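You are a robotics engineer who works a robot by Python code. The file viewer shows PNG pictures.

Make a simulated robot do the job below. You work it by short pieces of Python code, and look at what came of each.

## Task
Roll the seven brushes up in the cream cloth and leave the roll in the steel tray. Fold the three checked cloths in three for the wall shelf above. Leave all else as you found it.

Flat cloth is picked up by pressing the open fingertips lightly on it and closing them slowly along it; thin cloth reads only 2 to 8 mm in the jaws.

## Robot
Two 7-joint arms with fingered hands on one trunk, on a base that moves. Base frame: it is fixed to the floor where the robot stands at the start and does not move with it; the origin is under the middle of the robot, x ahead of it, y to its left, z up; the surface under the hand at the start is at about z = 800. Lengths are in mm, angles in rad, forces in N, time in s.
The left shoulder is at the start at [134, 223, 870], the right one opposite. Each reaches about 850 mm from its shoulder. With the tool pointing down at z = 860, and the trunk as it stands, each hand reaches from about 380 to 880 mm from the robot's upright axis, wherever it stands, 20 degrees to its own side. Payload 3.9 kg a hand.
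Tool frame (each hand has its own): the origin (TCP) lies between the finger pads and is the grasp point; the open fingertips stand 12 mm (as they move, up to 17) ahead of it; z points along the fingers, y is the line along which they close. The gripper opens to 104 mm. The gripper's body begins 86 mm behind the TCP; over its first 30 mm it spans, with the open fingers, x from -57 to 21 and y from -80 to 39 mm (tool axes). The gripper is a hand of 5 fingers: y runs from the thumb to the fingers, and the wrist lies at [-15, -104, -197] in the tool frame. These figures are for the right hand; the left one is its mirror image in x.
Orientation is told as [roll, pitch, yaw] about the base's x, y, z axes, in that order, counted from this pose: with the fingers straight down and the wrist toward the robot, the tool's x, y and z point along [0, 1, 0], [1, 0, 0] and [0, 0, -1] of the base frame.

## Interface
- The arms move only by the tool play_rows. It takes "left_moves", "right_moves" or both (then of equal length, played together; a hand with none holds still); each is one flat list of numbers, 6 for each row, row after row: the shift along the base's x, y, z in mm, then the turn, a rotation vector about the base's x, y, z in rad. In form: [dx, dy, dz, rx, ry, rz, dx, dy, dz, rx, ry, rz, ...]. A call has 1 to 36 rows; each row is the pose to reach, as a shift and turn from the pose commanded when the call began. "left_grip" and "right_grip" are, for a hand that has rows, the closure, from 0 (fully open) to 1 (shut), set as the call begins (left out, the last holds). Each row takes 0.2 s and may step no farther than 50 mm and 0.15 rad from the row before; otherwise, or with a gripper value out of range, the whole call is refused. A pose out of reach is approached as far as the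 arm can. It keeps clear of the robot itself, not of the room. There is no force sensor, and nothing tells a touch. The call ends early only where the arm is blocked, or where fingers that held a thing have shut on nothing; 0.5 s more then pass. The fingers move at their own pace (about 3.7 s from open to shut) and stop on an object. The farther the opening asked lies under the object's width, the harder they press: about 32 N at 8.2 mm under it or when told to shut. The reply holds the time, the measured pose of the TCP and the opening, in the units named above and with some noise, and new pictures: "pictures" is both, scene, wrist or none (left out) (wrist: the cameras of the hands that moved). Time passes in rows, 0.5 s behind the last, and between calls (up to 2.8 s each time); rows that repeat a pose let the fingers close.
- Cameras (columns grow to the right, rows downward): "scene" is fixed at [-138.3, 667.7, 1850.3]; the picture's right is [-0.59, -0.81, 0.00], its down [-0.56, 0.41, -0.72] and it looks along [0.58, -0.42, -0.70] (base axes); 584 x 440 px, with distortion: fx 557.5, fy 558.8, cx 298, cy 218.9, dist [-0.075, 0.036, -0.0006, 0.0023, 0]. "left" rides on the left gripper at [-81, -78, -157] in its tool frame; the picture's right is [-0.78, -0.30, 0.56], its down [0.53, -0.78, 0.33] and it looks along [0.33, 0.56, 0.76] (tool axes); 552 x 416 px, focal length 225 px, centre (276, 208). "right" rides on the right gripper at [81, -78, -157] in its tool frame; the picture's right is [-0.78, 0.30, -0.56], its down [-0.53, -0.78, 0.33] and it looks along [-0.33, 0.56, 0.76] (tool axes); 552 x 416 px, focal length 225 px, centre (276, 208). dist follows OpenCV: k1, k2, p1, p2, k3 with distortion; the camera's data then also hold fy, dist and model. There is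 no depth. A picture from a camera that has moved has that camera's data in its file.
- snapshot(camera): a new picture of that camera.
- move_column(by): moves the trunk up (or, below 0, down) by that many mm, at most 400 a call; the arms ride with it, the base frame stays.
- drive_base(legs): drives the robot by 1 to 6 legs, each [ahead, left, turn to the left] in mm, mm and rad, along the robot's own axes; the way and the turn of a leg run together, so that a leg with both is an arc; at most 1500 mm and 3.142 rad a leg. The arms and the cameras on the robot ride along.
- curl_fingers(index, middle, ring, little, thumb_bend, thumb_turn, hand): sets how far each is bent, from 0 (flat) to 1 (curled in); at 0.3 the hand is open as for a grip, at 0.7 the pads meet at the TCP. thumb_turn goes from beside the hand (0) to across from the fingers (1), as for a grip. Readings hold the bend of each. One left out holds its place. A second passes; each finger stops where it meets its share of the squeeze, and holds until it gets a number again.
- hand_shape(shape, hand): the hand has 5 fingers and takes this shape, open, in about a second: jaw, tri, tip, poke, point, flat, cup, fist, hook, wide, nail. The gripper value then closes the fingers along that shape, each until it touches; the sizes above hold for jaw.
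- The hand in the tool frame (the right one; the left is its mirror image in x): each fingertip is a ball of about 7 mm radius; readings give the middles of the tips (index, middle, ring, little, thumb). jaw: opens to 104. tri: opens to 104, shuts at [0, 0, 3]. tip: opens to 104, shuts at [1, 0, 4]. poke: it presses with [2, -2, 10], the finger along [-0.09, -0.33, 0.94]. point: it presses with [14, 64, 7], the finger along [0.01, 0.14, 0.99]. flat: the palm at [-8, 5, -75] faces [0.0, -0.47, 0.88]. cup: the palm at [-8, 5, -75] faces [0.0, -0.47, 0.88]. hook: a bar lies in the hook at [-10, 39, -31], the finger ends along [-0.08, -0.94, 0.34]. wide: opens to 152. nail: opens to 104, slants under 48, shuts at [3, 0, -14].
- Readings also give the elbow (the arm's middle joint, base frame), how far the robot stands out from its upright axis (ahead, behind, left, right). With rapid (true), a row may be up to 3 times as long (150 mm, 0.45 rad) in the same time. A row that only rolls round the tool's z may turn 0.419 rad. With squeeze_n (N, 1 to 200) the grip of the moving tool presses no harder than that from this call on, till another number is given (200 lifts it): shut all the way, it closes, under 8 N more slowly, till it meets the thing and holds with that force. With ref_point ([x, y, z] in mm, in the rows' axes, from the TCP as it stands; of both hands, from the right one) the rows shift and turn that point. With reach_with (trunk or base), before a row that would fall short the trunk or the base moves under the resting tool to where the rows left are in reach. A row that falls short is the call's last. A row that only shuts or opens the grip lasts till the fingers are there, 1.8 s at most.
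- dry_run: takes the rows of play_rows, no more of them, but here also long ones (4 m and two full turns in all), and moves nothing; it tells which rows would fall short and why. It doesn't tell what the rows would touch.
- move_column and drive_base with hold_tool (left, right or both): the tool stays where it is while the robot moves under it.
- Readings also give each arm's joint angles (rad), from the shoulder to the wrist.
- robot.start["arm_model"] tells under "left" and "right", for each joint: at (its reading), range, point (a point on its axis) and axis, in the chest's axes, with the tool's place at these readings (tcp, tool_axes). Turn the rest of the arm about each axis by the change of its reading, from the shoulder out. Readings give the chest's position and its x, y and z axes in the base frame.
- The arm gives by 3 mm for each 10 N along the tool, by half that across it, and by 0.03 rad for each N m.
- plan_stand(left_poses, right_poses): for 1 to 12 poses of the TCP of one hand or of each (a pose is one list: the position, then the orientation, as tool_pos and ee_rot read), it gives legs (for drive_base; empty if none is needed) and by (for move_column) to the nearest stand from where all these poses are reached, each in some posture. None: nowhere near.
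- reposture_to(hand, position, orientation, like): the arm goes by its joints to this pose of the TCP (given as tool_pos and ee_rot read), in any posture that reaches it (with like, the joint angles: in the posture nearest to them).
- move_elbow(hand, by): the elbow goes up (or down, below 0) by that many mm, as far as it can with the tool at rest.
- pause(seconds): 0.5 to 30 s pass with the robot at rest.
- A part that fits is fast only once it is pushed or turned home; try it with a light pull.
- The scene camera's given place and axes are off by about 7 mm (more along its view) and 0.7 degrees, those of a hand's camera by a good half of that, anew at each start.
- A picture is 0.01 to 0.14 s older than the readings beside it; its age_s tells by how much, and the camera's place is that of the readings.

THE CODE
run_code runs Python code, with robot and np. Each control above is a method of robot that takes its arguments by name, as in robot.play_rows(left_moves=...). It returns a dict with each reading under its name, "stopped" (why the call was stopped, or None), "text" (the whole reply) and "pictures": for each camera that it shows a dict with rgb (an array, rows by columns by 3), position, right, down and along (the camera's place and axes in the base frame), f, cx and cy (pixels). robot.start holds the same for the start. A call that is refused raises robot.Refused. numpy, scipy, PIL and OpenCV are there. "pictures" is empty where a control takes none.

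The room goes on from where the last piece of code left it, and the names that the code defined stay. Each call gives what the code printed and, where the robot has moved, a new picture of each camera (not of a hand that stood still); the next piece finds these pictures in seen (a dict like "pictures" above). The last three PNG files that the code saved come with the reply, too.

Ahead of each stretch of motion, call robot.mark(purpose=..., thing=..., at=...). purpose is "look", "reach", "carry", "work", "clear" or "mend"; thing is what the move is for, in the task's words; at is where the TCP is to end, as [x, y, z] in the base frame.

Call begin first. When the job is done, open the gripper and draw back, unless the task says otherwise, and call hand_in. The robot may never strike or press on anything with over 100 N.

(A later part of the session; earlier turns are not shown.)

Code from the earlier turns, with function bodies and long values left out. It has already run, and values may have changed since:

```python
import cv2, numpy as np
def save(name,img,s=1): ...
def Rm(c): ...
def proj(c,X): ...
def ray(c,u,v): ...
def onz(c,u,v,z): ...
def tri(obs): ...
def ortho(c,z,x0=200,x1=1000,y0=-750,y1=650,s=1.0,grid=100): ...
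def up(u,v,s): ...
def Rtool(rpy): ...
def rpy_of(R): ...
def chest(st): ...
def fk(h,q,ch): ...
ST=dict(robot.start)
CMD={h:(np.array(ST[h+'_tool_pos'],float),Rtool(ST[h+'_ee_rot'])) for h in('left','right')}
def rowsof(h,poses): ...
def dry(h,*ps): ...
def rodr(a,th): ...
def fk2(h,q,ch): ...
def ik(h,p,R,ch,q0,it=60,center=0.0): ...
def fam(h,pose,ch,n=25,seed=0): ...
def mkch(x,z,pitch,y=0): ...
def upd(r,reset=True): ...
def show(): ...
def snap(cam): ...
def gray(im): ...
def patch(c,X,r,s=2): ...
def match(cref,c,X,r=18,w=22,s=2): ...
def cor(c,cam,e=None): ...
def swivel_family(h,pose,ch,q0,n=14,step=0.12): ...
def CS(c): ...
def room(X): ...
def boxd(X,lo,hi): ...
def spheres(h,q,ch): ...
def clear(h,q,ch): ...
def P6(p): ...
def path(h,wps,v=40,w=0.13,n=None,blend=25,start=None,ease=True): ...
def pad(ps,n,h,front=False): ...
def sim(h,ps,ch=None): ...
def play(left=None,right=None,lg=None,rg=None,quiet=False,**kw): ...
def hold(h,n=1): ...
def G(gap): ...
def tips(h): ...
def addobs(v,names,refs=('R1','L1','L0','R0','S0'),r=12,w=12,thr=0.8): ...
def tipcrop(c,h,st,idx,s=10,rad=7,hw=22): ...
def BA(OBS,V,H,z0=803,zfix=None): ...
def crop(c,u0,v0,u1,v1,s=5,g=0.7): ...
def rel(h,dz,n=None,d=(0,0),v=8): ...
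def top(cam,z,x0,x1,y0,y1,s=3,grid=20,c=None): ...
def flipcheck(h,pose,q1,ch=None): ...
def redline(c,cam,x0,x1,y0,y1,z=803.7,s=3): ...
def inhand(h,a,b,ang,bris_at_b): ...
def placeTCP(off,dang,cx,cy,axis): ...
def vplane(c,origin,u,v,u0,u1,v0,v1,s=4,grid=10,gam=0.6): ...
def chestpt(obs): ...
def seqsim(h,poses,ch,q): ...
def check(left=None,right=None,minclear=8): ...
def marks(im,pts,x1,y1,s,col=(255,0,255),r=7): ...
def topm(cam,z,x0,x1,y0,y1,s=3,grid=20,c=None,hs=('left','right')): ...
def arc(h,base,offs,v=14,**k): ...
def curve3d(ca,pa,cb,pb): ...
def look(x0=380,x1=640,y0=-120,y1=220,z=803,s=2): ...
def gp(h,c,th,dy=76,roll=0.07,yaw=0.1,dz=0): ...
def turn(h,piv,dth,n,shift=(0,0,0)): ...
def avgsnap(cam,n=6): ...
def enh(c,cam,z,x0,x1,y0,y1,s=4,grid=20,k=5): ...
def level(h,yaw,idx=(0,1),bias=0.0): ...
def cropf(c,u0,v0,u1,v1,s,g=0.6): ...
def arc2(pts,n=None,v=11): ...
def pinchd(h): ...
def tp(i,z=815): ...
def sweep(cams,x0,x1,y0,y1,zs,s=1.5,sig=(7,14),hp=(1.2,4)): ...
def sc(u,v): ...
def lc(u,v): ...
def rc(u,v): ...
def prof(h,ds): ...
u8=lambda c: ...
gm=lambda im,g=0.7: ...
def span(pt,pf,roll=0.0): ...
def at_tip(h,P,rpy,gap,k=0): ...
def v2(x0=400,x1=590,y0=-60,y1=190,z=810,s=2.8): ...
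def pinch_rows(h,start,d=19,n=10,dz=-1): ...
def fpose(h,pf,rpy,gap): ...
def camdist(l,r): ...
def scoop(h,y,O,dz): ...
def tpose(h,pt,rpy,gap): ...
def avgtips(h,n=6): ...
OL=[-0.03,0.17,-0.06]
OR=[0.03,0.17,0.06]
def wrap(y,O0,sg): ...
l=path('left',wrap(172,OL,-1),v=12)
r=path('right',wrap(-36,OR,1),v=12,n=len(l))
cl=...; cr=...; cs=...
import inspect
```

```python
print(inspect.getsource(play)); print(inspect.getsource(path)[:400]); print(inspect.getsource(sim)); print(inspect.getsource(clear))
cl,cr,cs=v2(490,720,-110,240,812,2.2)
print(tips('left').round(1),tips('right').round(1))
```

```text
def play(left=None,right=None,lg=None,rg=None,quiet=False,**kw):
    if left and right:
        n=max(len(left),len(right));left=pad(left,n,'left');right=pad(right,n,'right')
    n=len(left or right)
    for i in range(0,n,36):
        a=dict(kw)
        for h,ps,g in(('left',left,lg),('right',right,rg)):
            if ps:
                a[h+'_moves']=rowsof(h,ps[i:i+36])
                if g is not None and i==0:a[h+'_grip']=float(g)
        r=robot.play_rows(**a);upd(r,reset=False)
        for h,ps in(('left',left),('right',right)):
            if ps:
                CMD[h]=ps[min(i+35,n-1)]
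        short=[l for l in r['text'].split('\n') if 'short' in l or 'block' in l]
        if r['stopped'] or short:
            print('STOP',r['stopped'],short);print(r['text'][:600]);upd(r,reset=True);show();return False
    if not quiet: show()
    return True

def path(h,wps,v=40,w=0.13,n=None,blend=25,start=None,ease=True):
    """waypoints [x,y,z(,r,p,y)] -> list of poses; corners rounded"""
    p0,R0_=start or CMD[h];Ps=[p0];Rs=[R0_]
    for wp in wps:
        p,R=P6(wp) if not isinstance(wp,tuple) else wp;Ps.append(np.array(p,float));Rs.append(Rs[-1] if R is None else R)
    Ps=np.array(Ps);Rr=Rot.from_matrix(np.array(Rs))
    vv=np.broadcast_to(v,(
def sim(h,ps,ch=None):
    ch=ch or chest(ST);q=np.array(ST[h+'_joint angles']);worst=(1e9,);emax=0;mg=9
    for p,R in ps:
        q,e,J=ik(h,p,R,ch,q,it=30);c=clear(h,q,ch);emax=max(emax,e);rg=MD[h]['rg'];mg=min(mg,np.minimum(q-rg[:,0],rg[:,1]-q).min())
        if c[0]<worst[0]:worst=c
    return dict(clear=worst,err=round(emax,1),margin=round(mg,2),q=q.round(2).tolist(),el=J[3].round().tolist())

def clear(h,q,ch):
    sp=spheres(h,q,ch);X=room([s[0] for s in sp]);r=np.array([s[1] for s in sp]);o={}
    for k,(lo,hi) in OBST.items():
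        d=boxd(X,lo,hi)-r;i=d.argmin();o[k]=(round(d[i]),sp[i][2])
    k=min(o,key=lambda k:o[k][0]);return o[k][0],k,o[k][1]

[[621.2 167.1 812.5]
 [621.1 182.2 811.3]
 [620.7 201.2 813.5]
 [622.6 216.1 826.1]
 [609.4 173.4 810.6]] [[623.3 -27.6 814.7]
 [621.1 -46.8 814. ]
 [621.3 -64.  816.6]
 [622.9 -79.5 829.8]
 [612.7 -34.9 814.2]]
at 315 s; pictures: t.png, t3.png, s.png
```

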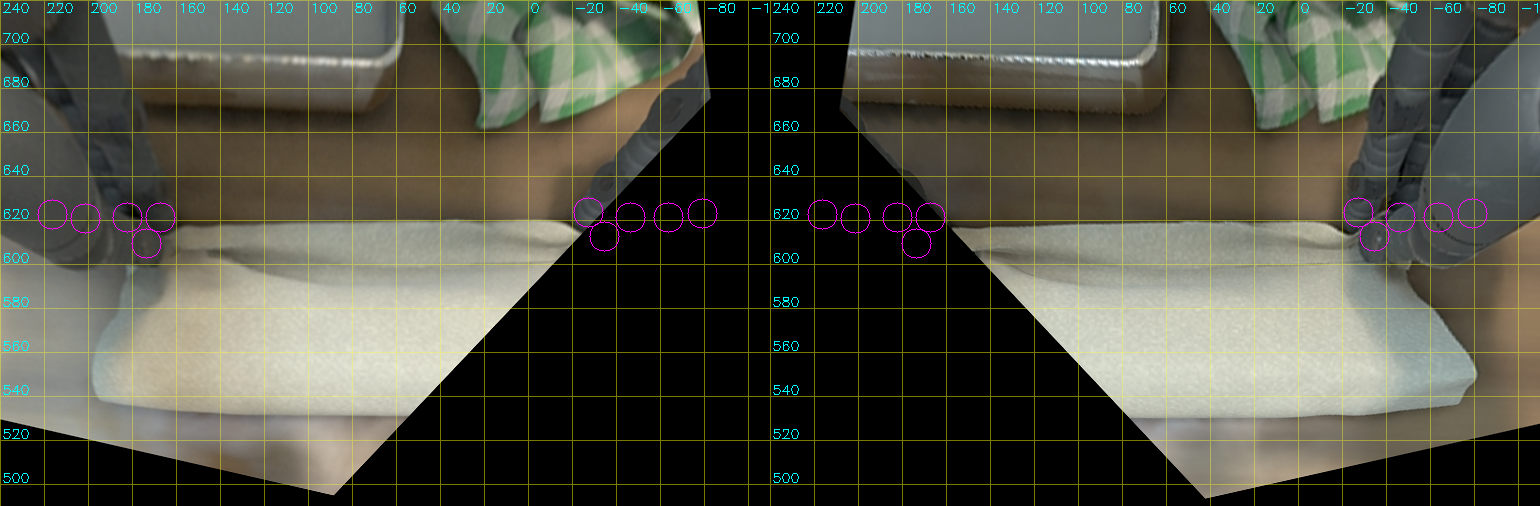

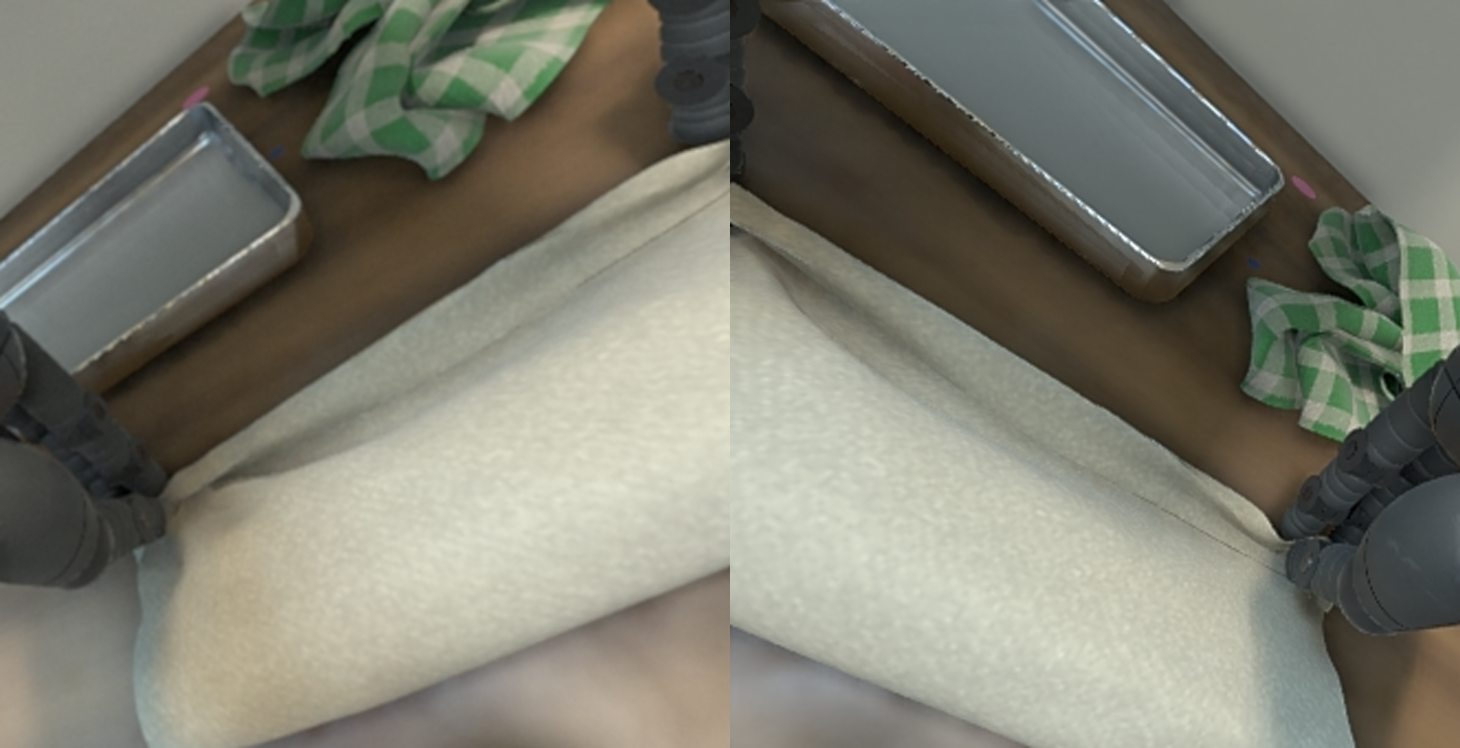

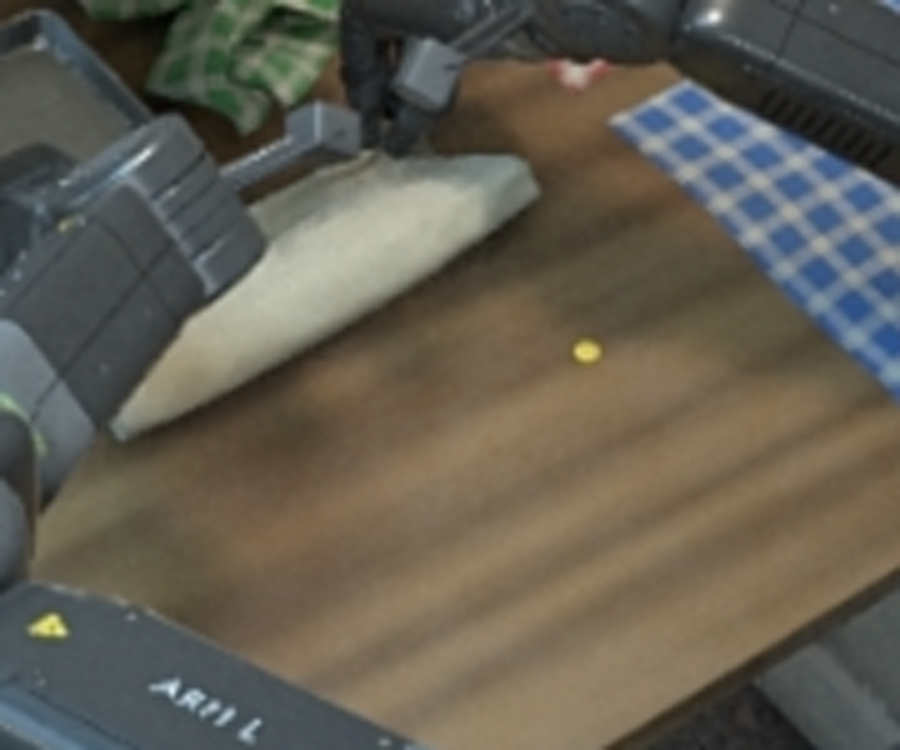

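```python
robot.mark(purpose='clear',thing='cream cloth',at=[610,172,850])
pl,Rl=CMD['left'];pr,Rr_=CMD['right']
dl=[(1,0,0),(3,0,0),(6,0,0),(9,0,0),(14,0,0.5),(20,0,2),(25,0,6),(27,0,14),(24,0,24),(14,0,32)]
L=prof('left',dl);Rr=prof('right',[(a,b,c-min(2,i*0.6)) for i,(a,b,c) in enumerate(dl)])
if check(L,Rr):
    play(L,Rr,lg=G(22),rg=G(22))
cl,cr,cs=v2(490,720,-110,240,808,2.2)
```

```text
left 10 {'clear': (53, 'table', 'knuck'), 'err': np.float64(0.4), 'margin': np.float64(0.69), 'q': [1.5, 0.33, -1.79, 1.31, 0.79, -0.91, 1.29], 'el': [334.0, 430.0, 1120.0]}
right 10 {'clear': (51, 'table', 'knuck'), 'err': np.float64(0.4), 'margin': np.float64(0.72), 'q': [0.81, 0.34, -0.61, 1.43, 0.35, -1.23, 0.51], 'el': [257.0, -204.0, 948.0]}
['every row is in reach']
t 317.5 stopped None base [-0.9, 116.4, 0.011] chest [-14.2, 116.4, 1168.1] pitch 0.049 trav [-279.0, 112.0]
  left [633.5, 172.8, 847.4] [-0.033, -0.101, -0.052] gap 22.1 jaw q [1.48, 0.33, -1.78, 1.31, 0.77, -0.92, 1.29] el [332.0, 432.0, 1114.0]
  right [633.5, -36.4, 848.2] [0.028, -0.098, 0.049] gap 21.8 jaw q [0.81, 0.34, -0.6, 1.43, 0.35, -1.23, 0.5] el [254.0, -203.0, 947.0]
at 318 s; pictures: scene, right, left, t.png, t3.png, s.png
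```

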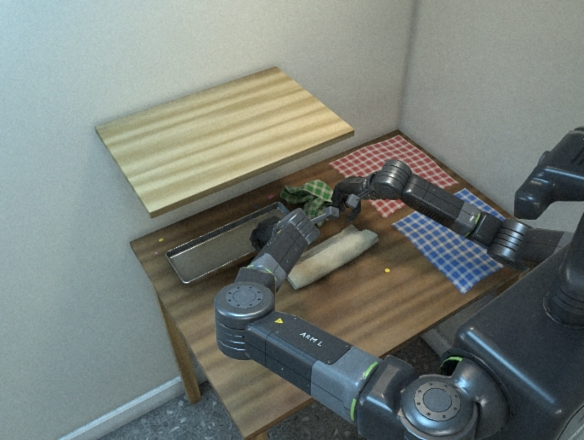

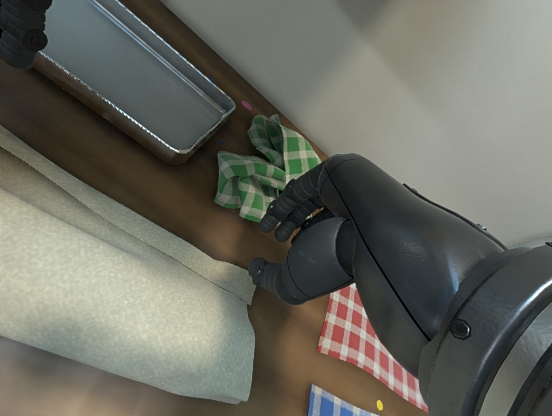

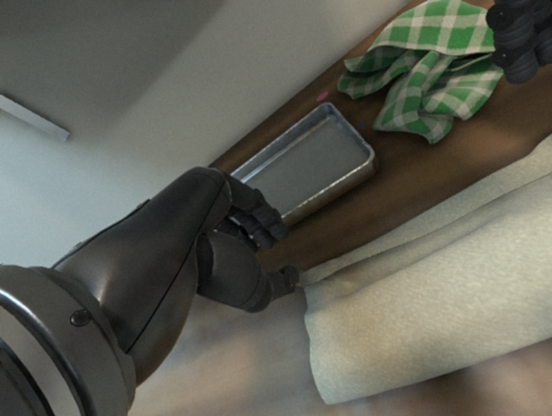

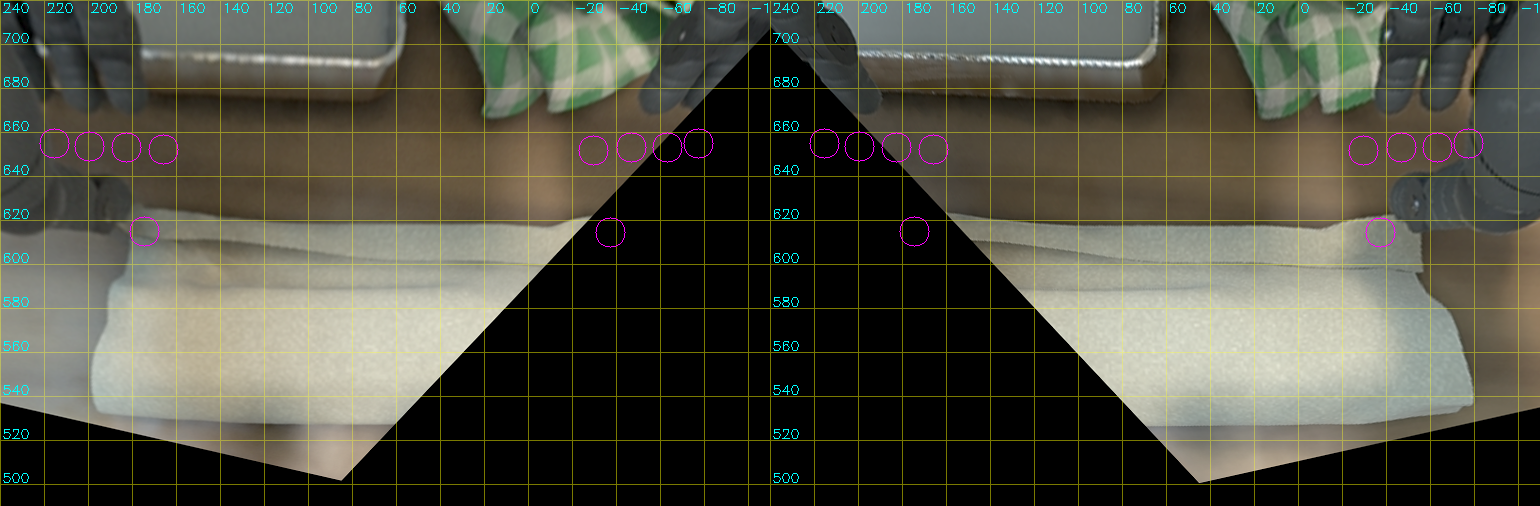

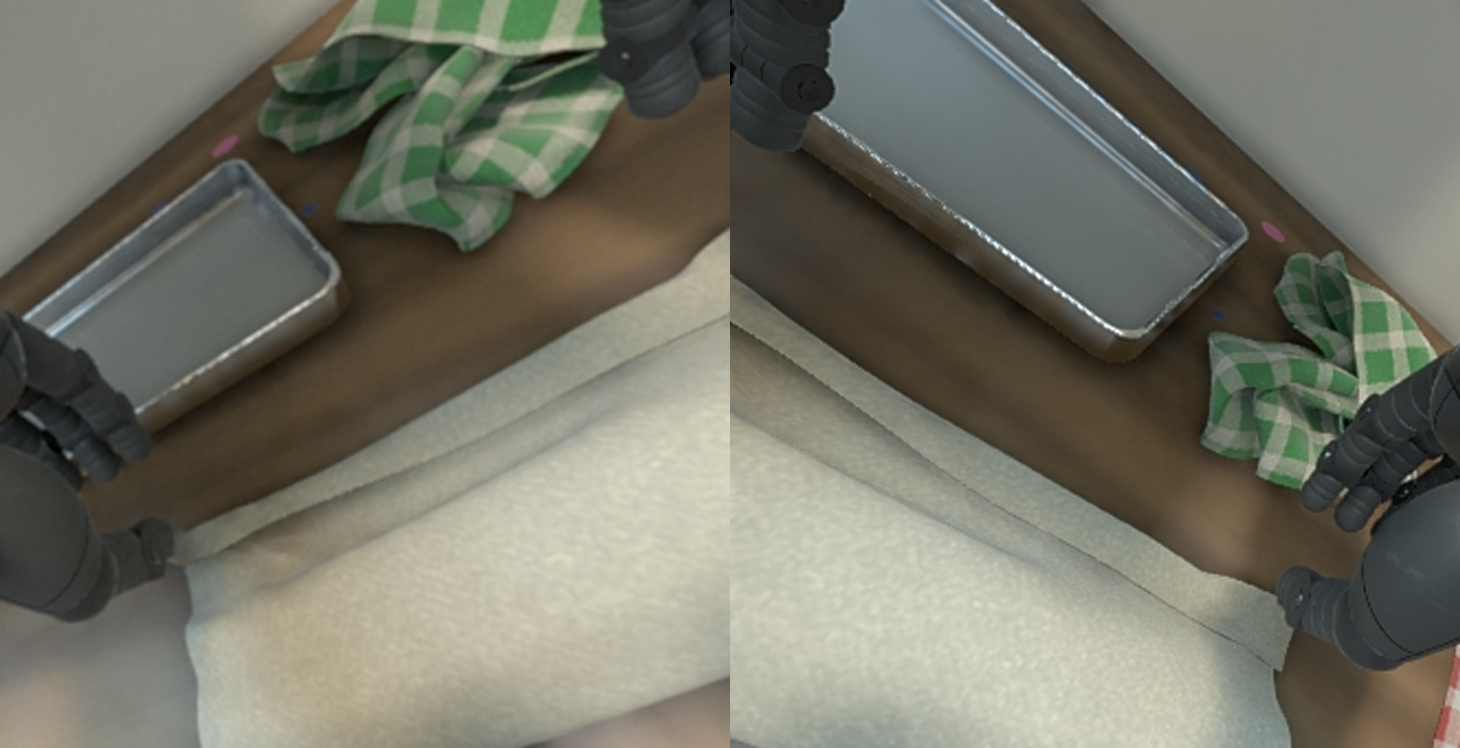

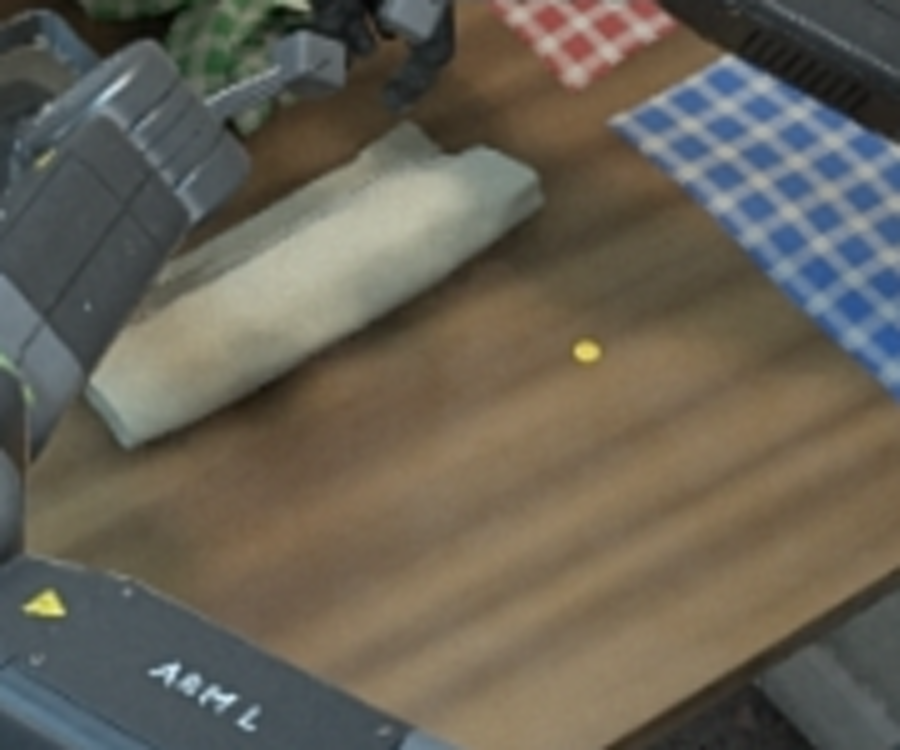

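```python
cl=avgsnap('left',10);cr=avgsnap('right',10)
cams=[cor(cl,'left'),cor(cr,'right')]
zs=np.arange(798,846,1.0)
Z,S=sweep(cams,510,640,20,120,zs,s=1.5,sig=(3,22))
print(Z.shape)
for x in range(630,512,-5):
    i=int((640-x)*1.5)
    print(x,[ (int(Z[i,int((120-y)*1.5)]),round(float(S[i,int((120-y)*1.5)]),2)) for y in (100,80,66,50,36)])
save('s.png',cropf(avgsnap('scene',8),280,215,390,300,9,0.9))
```

```text
(195, 150)
630 [(845, 0.98), (845, 0.97), (845, 0.95), (798, 0.97), (798, 0.97)]
625 [(845, 0.95), (800, 0.9), (801, 0.94), (803, 0.98), (804, 0.99)]
620 [(842, 0.9), (811, 0.86), (833, 0.91), (814, 0.96), (817, 0.99)]
615 [(801, 0.98), (800, 0.99), (800, 0.99), (800, 0.99), (800, 0.99)]
610 [(814, 0.98), (812, 0.99), (811, 0.99), (811, 1.0), (811, 1.0)]
605 [(822, 0.99), (821, 1.0), (822, 1.0), (820, 1.0), (820, 1.0)]
600 [(824, 0.96), (837, 0.98), (834, 0.99), (834, 1.0), (834, 1.0)]
595 [(814, 0.94), (810, 0.92), (845, 0.97), (845, 0.99), (845, 0.99)]
590 [(833, 0.86), (798, 0.92), (806, 0.92), (834, 0.85), (834, 0.83)]
585 [(800, 0.95), (800, 0.97), (798, 0.97), (798, 0.9), (798, 0.74)]
580 [(814, 0.94), (818, 0.97), (818, 0.97), (816, 0.94), (811, 0.91)]
575 [(831, 0.84), (831, 0.96), (830, 0.98), (830, 0.97), (823, 0.95)]
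570 [(845, 0.67), (845, 0.9), (845, 0.93), (845, 0.92), (845, 0.82)]
565 [(845, 0.45), (845, 0.6), (831, 0.65), (845, 0.59), (845, 0.54)]
560 [(845, 0.43), (831, 0.64), (832, 0.67), (832, 0.57), (811, 0.6)]
555 [(845, 0.22), (845, 0.37), (845, 0.41), (831, 0.48), (831, 0.39)]
550 [(804, 0.37), (830, 0.67), (830, 0.79), (798, 0.71), (798, 0.54)]
545 [(845, 0.25), (845, 0.66), (845, 0.76), (804, 0.65), (801, 0.54)]
540 [(842, 0.21), (842, 0.55), (840, 0.64), (841, 0.5), (843, 0.26)]
535 [(799, 0.18), (821, 0.49), (821, 0.6), (824, 0.47), (828, 0.23)]
530 [(798, 0.21), (798, 0.54), (798, 0.64), (800, 0.49), (800, 0.26)]
525 [(800, 0.11), (800, 0.31), (800, 0.39), (800, 0.32), (800, 0.17)]
520 [(798, 0.04), (798, 0.1), (798, 0.12), (798, 0.1), (798, 0.05)]
515 [(798, 0.0), (798, 0.0), (798, 0.0), (798, 0.0), (798, 0.0)]
at 318 s; pictures: s.png
```

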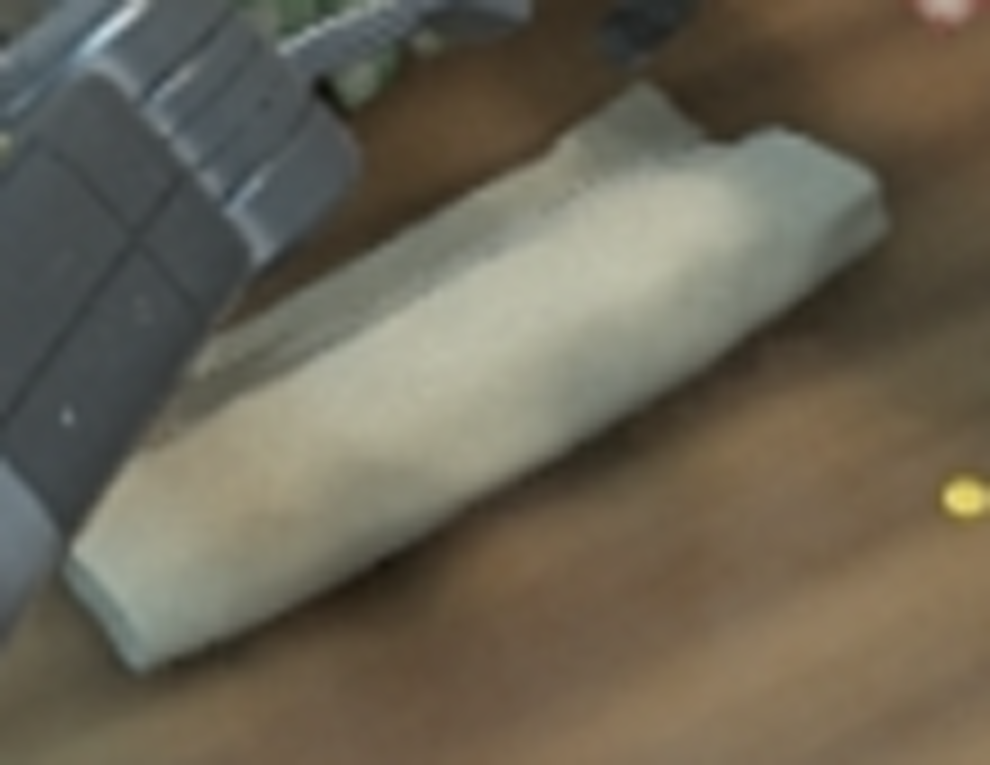

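```python
L=path('left',[[600,140,856,-0.02,-0.06,-0.03],[560,75,858,0,-0.03,0],[556,63,848,0,-0.03,0],[556,63,826,0,-0.03,0]],v=[30,30,20,10])
Rr=path('right',[[600,-80,856,0.02,-0.06,0.03],[520,-150,862,0,-0.03,0],[430,-172,850,0,-0.03,-0.08]],v=32)
print(len(L),len(Rr),camdist(pad(L,14,'left'),pad(Rr,14,'right')))
check(L,Rr)
for p in (-0.03,-0.1,-0.18,-0.25,-0.32):
    ps=L+path('left',[[556,63,852,0,-0.03,0],[620,215,855,0,p/2,-0.045],[738,226,850,0,p,-0.045],[738,226,816,0,p,-0.045]],start=L[-1])
    print(p,sim('left',ps))
print(ST.keys())
print({k:ST[k] for k in ST if 'stand' in k or 'out' in k})
```

```text
9 10 48.316186522677114
left 10 {'clear': (61, 'table', 'knuck'), 'err': np.float64(0.2), 'margin': np.float64(0.49), 'q': [1.44, 0.09, -1.79, 1.35, 0.75, -1.19, 1.52], 'el': [344.0, 352.0, 1102.0]}
right 10 {'clear': (-12, 'side', 'elbow'), 'err': np.float64(0.0), 'margin': np.float64(0.31), 'q': [0.22, 0.85, -0.28, 2.2, 0.49, -1.43, 0.72], 'el': [88.0, -349.0, 949.0]}
CLEARANCE
['every row is in reach']
-0.03 {'clear': (35, 'shelf', 'wrist'), 'err': np.float64(1.3), 'margin': np.float64(0.09), 'q': [1.37, -0.1, -1.59, 0.13, 1.35, -0.67, 0.28], 'el': [337.0, 291.0, 1083.0]}
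-0.1 {'clear': (43, 'shelf', 'wrist'), 'err': np.float64(0.4), 'margin': np.float64(0.44), 'q': [1.38, 0.07, -1.7, 0.48, 1.16, -0.63, 0.63], 'el': [340.0, 345.0, 1084.0]}
-0.18 {'clear': (52, 'table', 'knuck'), 'err': np.float64(0.2), 'margin': np.float64(0.49), 'q': [1.39, 0.14, -1.76, 0.64, 0.98, -0.58, 0.88], 'el': [339.0, 369.0, 1085.0]}
-0.25 {'clear': (51, 'table', 'knuck'), 'err': np.float64(0.2), 'margin': np.float64(0.49), 'q': [1.39, 0.18, -1.8, 0.74, 0.79, -0.55, 1.09], 'el': [337.0, 383.0, 1084.0]}
-0.32 {'clear': (50, 'table', 'knuck'), 'err': np.float64(0.2), 'margin': np.float64(0.49), 'q': [1.37, 0.21, -1.8, 0.81, 0.59, -0.55, 1.28], 'el': [335.0, 393.0, 1080.0]}
dict_keys(['stopped', 'text', 'time_s', 'left_tool_pos', 'left_ee_rot', 'left_finger_gap', 'left_shape', 'left_bend', 'left_fingertips', 'left_joint angles', 'left_elbow', 'right_tool_pos', 'right_ee_rot', 'right_finger_gap', 'right_shape', 'right_bend', 'right_fingertips', 'right_joint angles', 'right_elbow', 'trunk travel left (down, up)', 'robot x, y, heading', 'stands out', 'chest position', 'chest axes', 'pictures', 'arm_model', "left joints allow a turn about the tool's z of", "right joints allow a turn about the tool's z of", 'stopped in row 7 (left hand)'])
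{'stands out': [690.0, 380.0, 380.0, 400.0], "left joints allow a turn about the tool's z of": [0.524, -1.396], "right joints allow a turn about the tool's z of": [1.745, -1.571]}
at 318 s; pictures: scene
```

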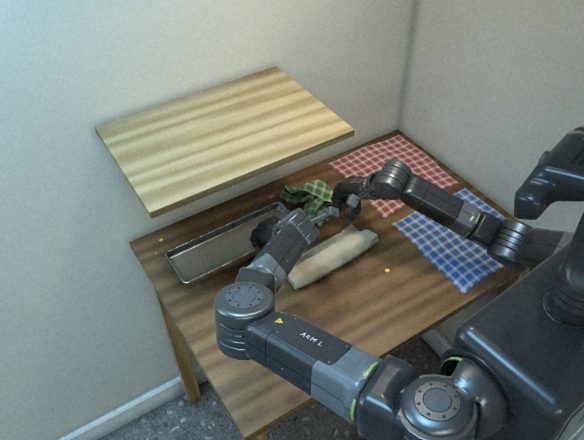

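```python
L=path('left',[[600,140,856,-0.02,-0.06,-0.03],[562,78,858,0,-0.03,0],[556,63,851,0,-0.03,0]],v=[26,26,14])
Rr=path('right',[[615,-85,856,0.02,-0.08,0.03],[590,-178,856,0,-0.05,-0.05]],v=28)
n=max(len(L),len(Rr));print(n,camdist(pad(L,n,'left'),pad(Rr,n,'right')))
if check(L,Rr):
    robot.mark(purpose='reach',thing='roll of brushes in the cream cloth',at=[556,63,814])
    play(L,Rr,lg=G(61),rg=G(61))
cl=avgsnap('left',4);cr=avgsnap('right',4)
save('t.png',np.hstack([cropf(cl,220,130,552,416,2.4,0.8),cropf(cr,0,100,332,386,2.4,0.8)]))
print(tips('left').round(1))
```

```text
8 67.71353527026547
left 8 {'clear': (71, 'shelf', 'wrist'), 'err': np.float64(0.2), 'margin': np.float64(0.5), 'q': [1.48, 0.1, -1.77, 1.38, 0.78, -1.22, 1.5], 'el': [346.0, 355.0, 1115.0]}
right 8 {'clear': (55, 'side', 'elbow'), 'err': np.float64(0.4), 'margin': np.float64(0.71), 'q': [0.68, 0.62, -0.45, 1.59, 0.51, -1.3, 0.45], 'el': [205.0, -289.0, 955.0]}
['every row is in reach']
t 319.7 stopped None base [-0.9, 116.4, 0.011] chest [-14.3, 115.1, 1168.0] pitch 0.049 trav [-279.0, 112.0]
  left [555.5, 63.2, 848.4] [0.0, -0.035, 0.002] gap 61.1 jaw q [1.48, 0.1, -1.78, 1.39, 0.77, -1.21, 1.52] el [345.0, 357.0, 1114.0]
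  right [590.5, -178.7, 856.2] [-0.002, -0.051, -0.052] gap 60.8 jaw q [0.68, 0.63, -0.46, 1.59, 0.51, -1.29, 0.46] el [203.0, -290.0, 956.0]
[[593.2  57.1 845.5]
 [593.8  74.6 845.7]
 [592.9  91.8 848.2]
 [595.9 105.2 861.1]
 [516.3  63.3 844. ]]
at 320 s; pictures: scene, right, left, t.png
```

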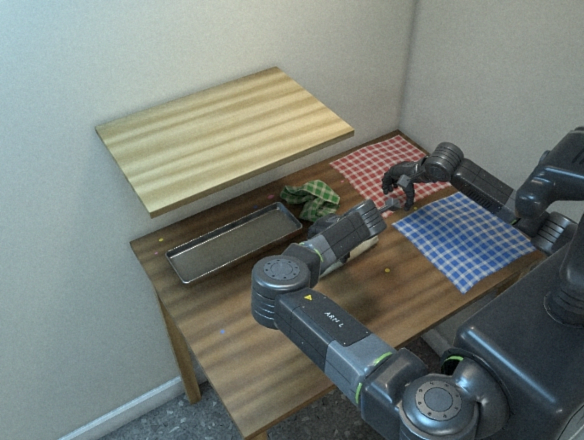

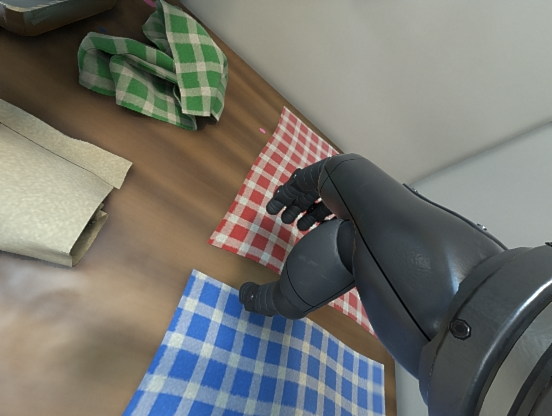

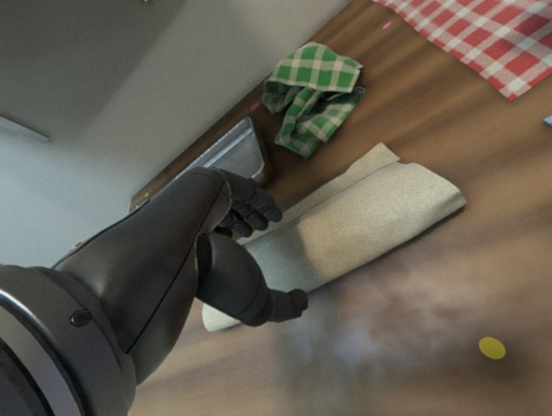

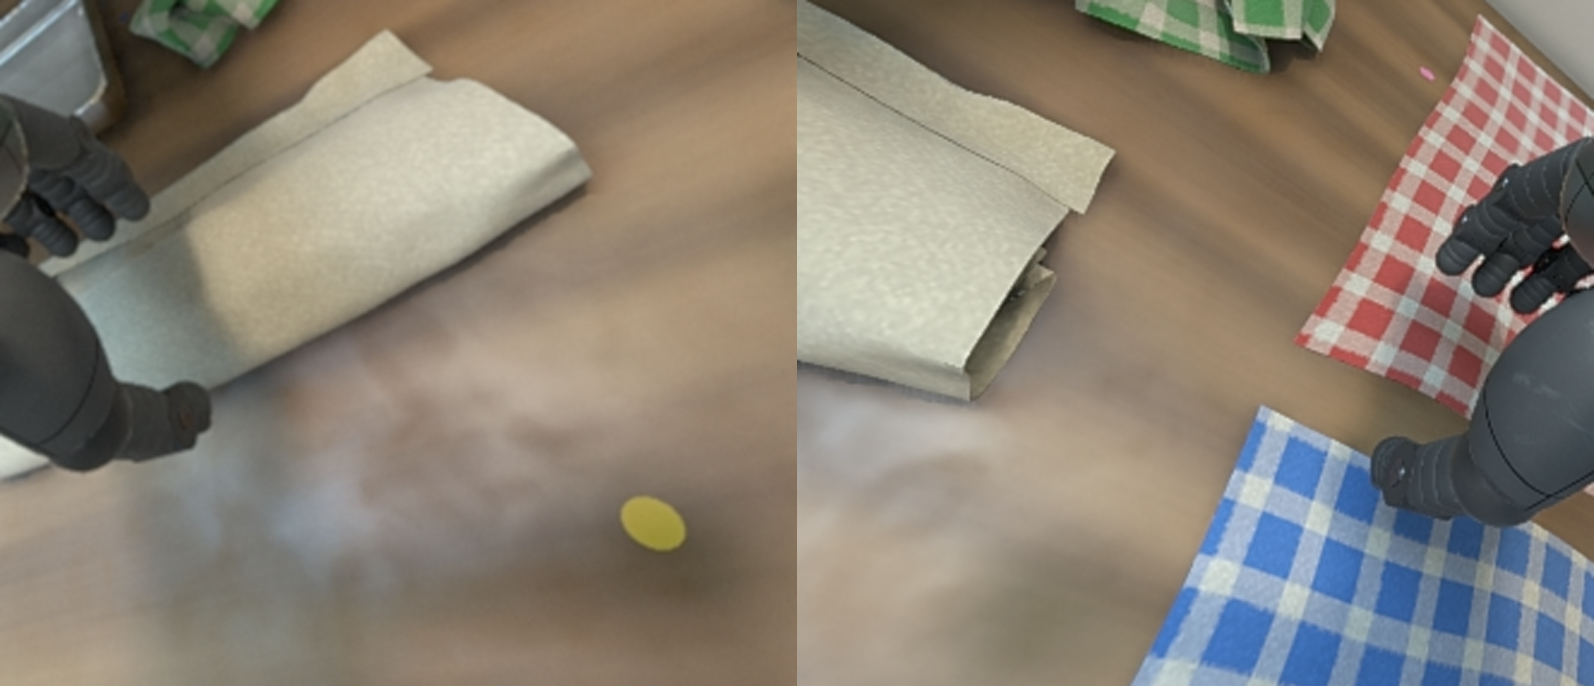

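```python
cr=avgsnap('right',12);cl=avgsnap('left',8)
save('t.png',cropf(cr,50,150,150,280,8,0.55))
save('t3.png',np.hstack([gm(topm('left',812,490,660,-110,140,2.8,20,c=u8(cl))),gm(topm('right',812,490,660,-110,140,2.8,20,c=u8(cr)))]))
R_=cor(cr,'right');L_=cor(cl,'left')
for nm,a,b in [('rear bottom',(72.5,266),(466,203)),('rear top',(70,252),(459,190)),('hem fold',(132,163),(382,142)),('hem edge',(120,189),(400,160))]:
    print(nm,tri([(R_,*a),(L_,*b)]))
```

```text
rear bottom (array([533.63076118, -69.18162164, 811.21757502]), [[0.0, 0.1], [-0.1, -0.1]])
rear top (array([537.65617361, -66.62339215, 829.43781397]), [[-0.0, 0.3], [-0.2, -0.1]])
hem fold (array([621.4647519 , -56.15294662, 809.20898398]), [[-0.1, 0.6], [-0.5, -0.3]])
hem edge (array([600.57971882, -59.47189384, 798.07653583]), [[-0.1, 0.5], [-0.4, -0.3]])
at 320 s; pictures: t.png, t3.png
```

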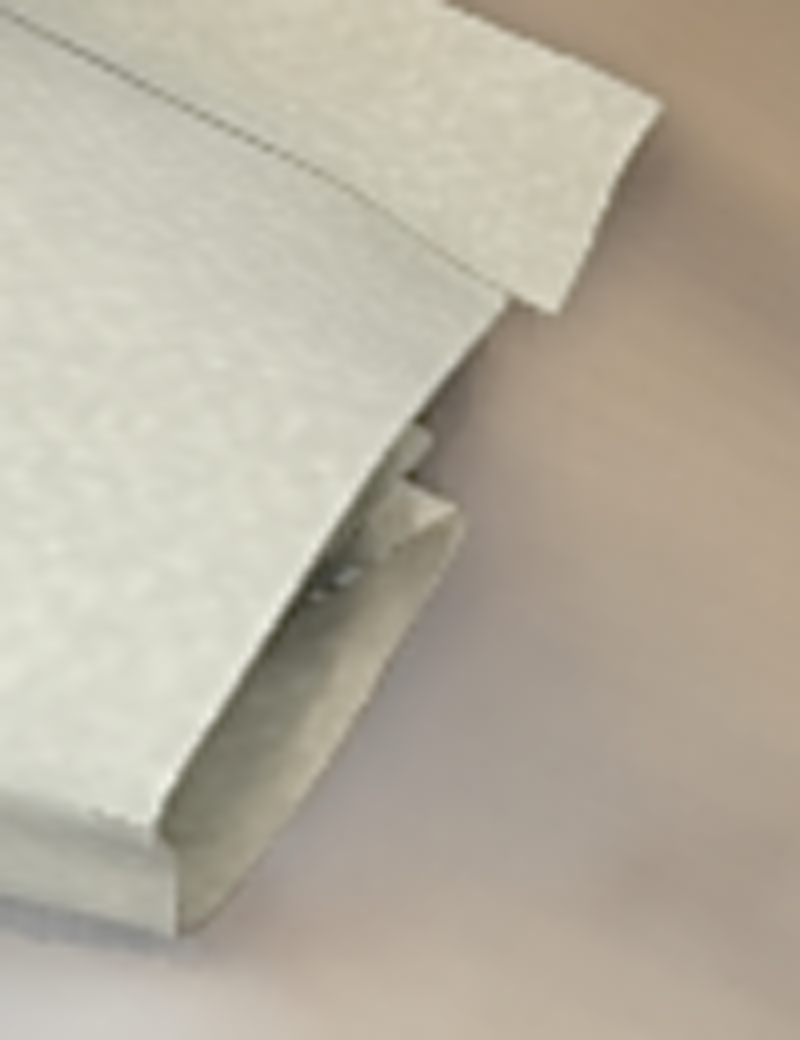

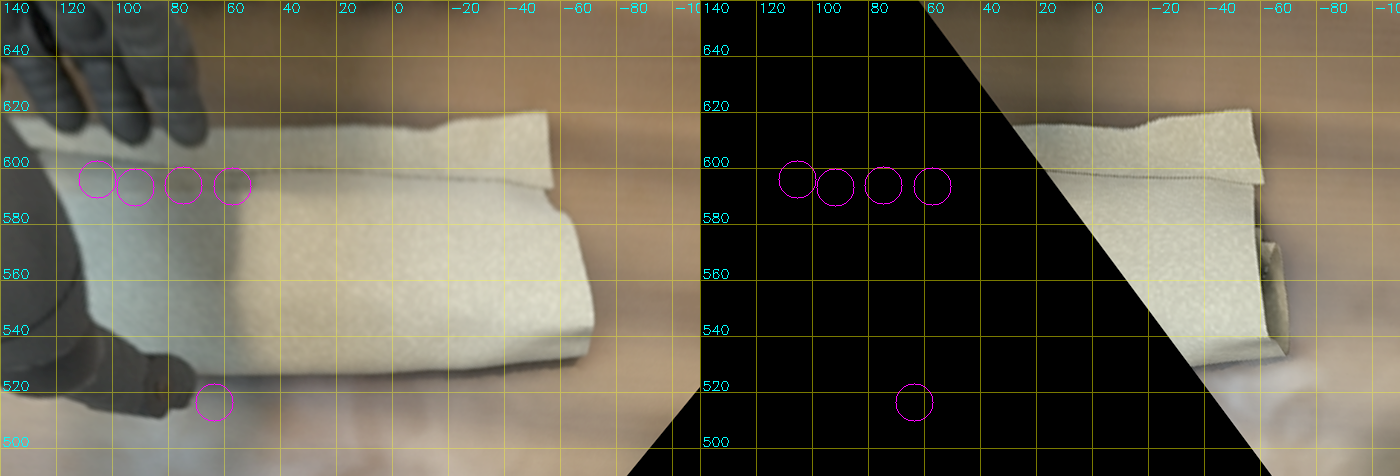

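```python
L=path('left',[[555,63,828,0,-0.02,0],[555,63,816.5,0,-0.02,0]],v=[12,7])
play(L)
print(tips('left').round(1))
cl=avgsnap('left',3)
save('t.png',cropf(cl,200,130,500,380,3,0.8))
```

```text
t 321.1 stopped None base [-0.9, 116.4, 0.011] chest [-14.3, 114.9, 1168.0] pitch 0.049 trav [-279.0, 112.0]
  left [554.9, 63.2, 814.2] [0.0, -0.023, 0.002] gap 61.1 jaw q [1.42, 0.08, -1.8, 1.33, 0.73, -1.17, 1.52] el [341.0, 351.0, 1093.0]
  right [590.5, -178.7, 856.1] [-0.002, -0.051, -0.052] gap 60.8 jaw q [0.68, 0.63, -0.46, 1.59, 0.51, -1.29, 0.46] el [203.0, -290.0, 956.0]
[[592.6  57.1 810.9]
 [593.2  74.6 811.1]
 [592.3  91.8 813.6]
 [595.4 105.2 826.4]
 [515.7  63.3 810.3]]
at 321 s; pictures: scene, left, t.png
```

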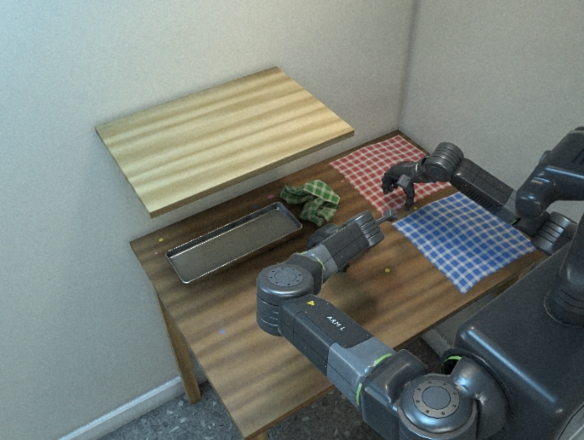

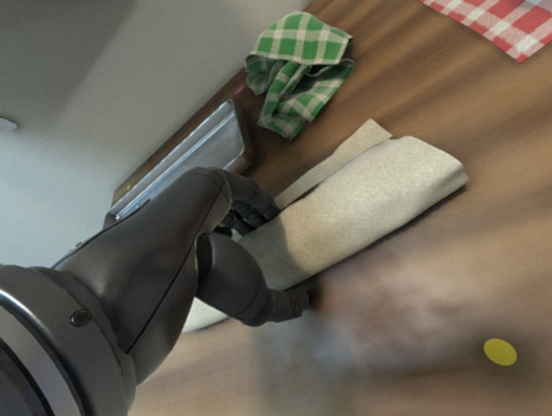

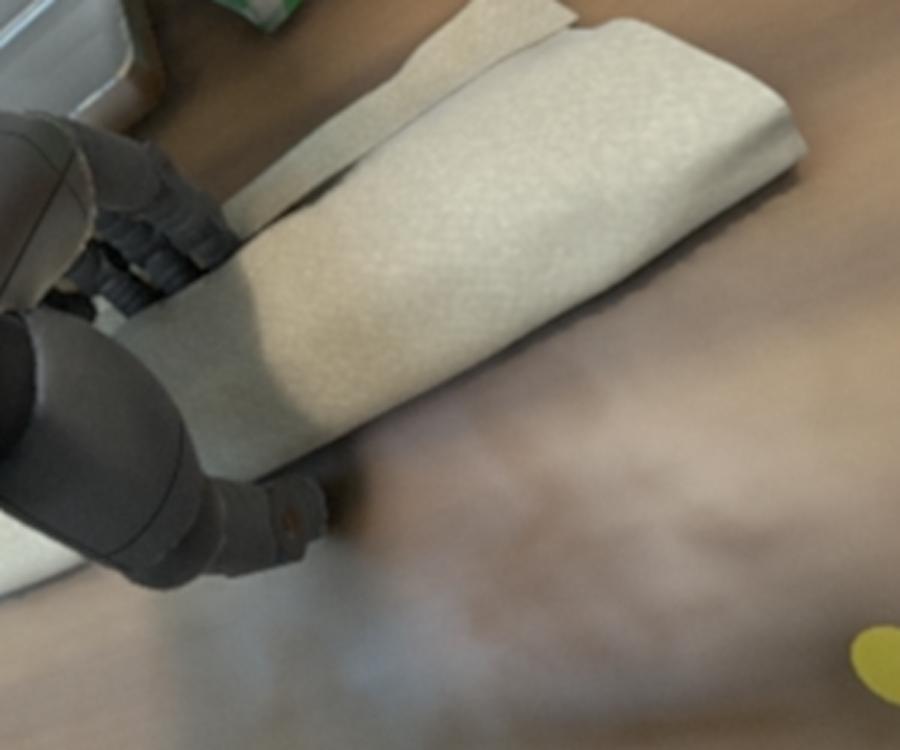

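```python
play(hold('left',8),lg=G(18),squeeze_n=10)
print(tips('left').round(1),pinchd('left'))
cl=avgsnap('left',3);cr=avgsnap('right',3)
save('t.png',np.hstack([cropf(cl,200,100,500,350,3,0.8),cropf(cr,0,70,200,320,3,0.7)]))
```

```text
t 324.0 stopped None base [-0.9, 116.4, 0.011] chest [-14.7, 115.0, 1168.0] pitch 0.049 trav [-279.0, 112.0]
  left [555.1, 63.3, 816.0] [-0.002, -0.023, 0.002] gap 36.8 jaw q [1.42, 0.08, -1.8, 1.33, 0.73, -1.17, 1.52] el [342.0, 352.0, 1094.0]
  right [590.4, -178.6, 856.2] [-0.002, -0.051, -0.052] gap 60.8 jaw q [0.68, 0.63, -0.46, 1.59, 0.51, -1.29, 0.46] el [203.0, -289.0, 956.0]
[[579.8  57.2 811.9]
 [579.   74.3 812.1]
 [575.6  91.  816.1]
 [574.7 105.9 828. ]
 [526.4  63.  811.9]] [53.7 53.8]
at 324 s; pictures: scene, left, t.png
```

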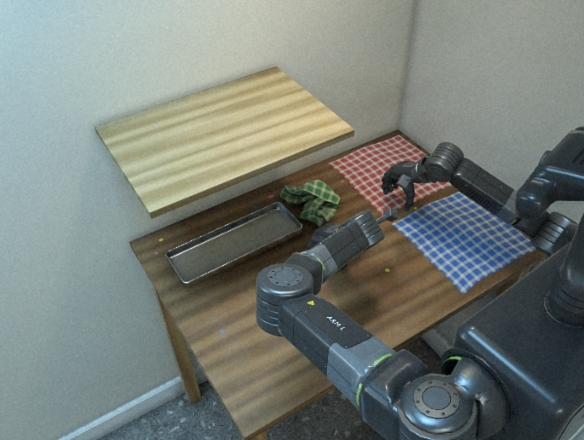

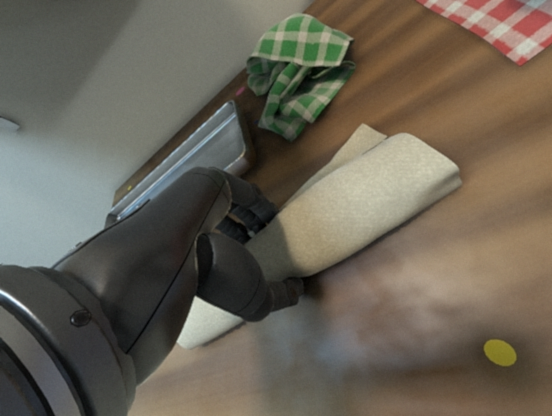

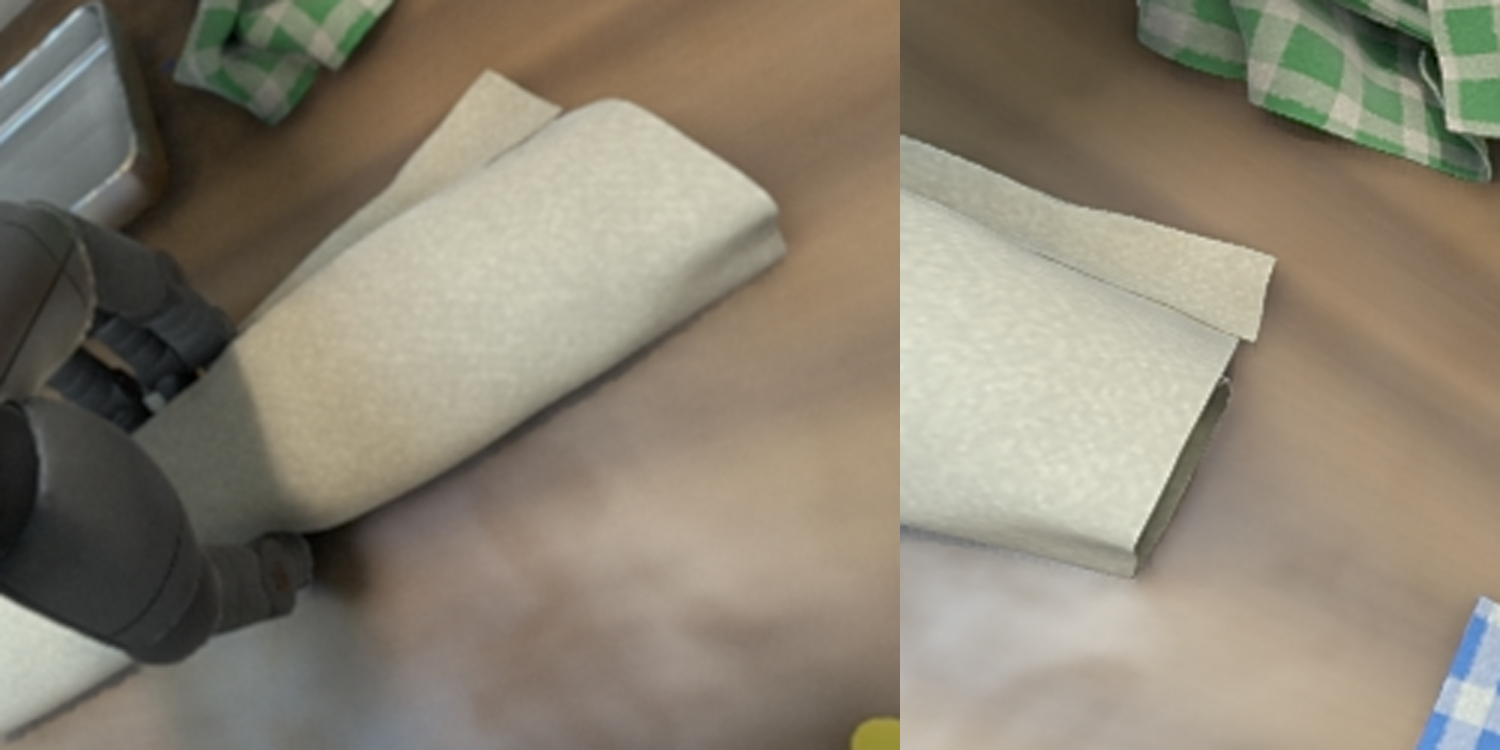

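```python
robot.mark(purpose='carry',thing='roll of brushes in the cream cloth',at=[735,226,818])
play(prof('left',[(0,0,3),(0,0,8),(0,0,14),(0,0,21),(0,0,28),(0,0,33)]))
print(tips('left').round(1),pinchd('left'))
cl=avgsnap('left',3);cr=avgsnap('right',3)
save('t.png',np.hstack([cropf(cl,200,100,500,350,3,0.8),cropf(cr,0,70,200,320,3,0.7)]))
```

```text
t 325.9 stopped None base [-0.9, 116.4, 0.011] chest [-14.3, 115.0, 1168.4] pitch 0.049 trav [-279.0, 112.0]
  left [554.5, 62.8, 846.8] [0.0, -0.023, 0.002] gap 23.4 jaw q [1.48, 0.1, -1.78, 1.38, 0.78, -1.21, 1.51] el [345.0, 356.0, 1113.0]
  right [590.5, -178.7, 856.1] [-0.002, -0.051, -0.052] gap 60.8 jaw q [0.68, 0.63, -0.46, 1.59, 0.51, -1.29, 0.46] el [203.0, -289.0, 957.0]
[[571.4  57.  843.5]
 [572.9  74.4 843.1]
 [573.2  90.6 847.4]
 [568.9 105.2 858.2]
 [536.9  62.9 844.9]] [35.  37.8]
at 326 s; pictures: scene, left, t.png
```

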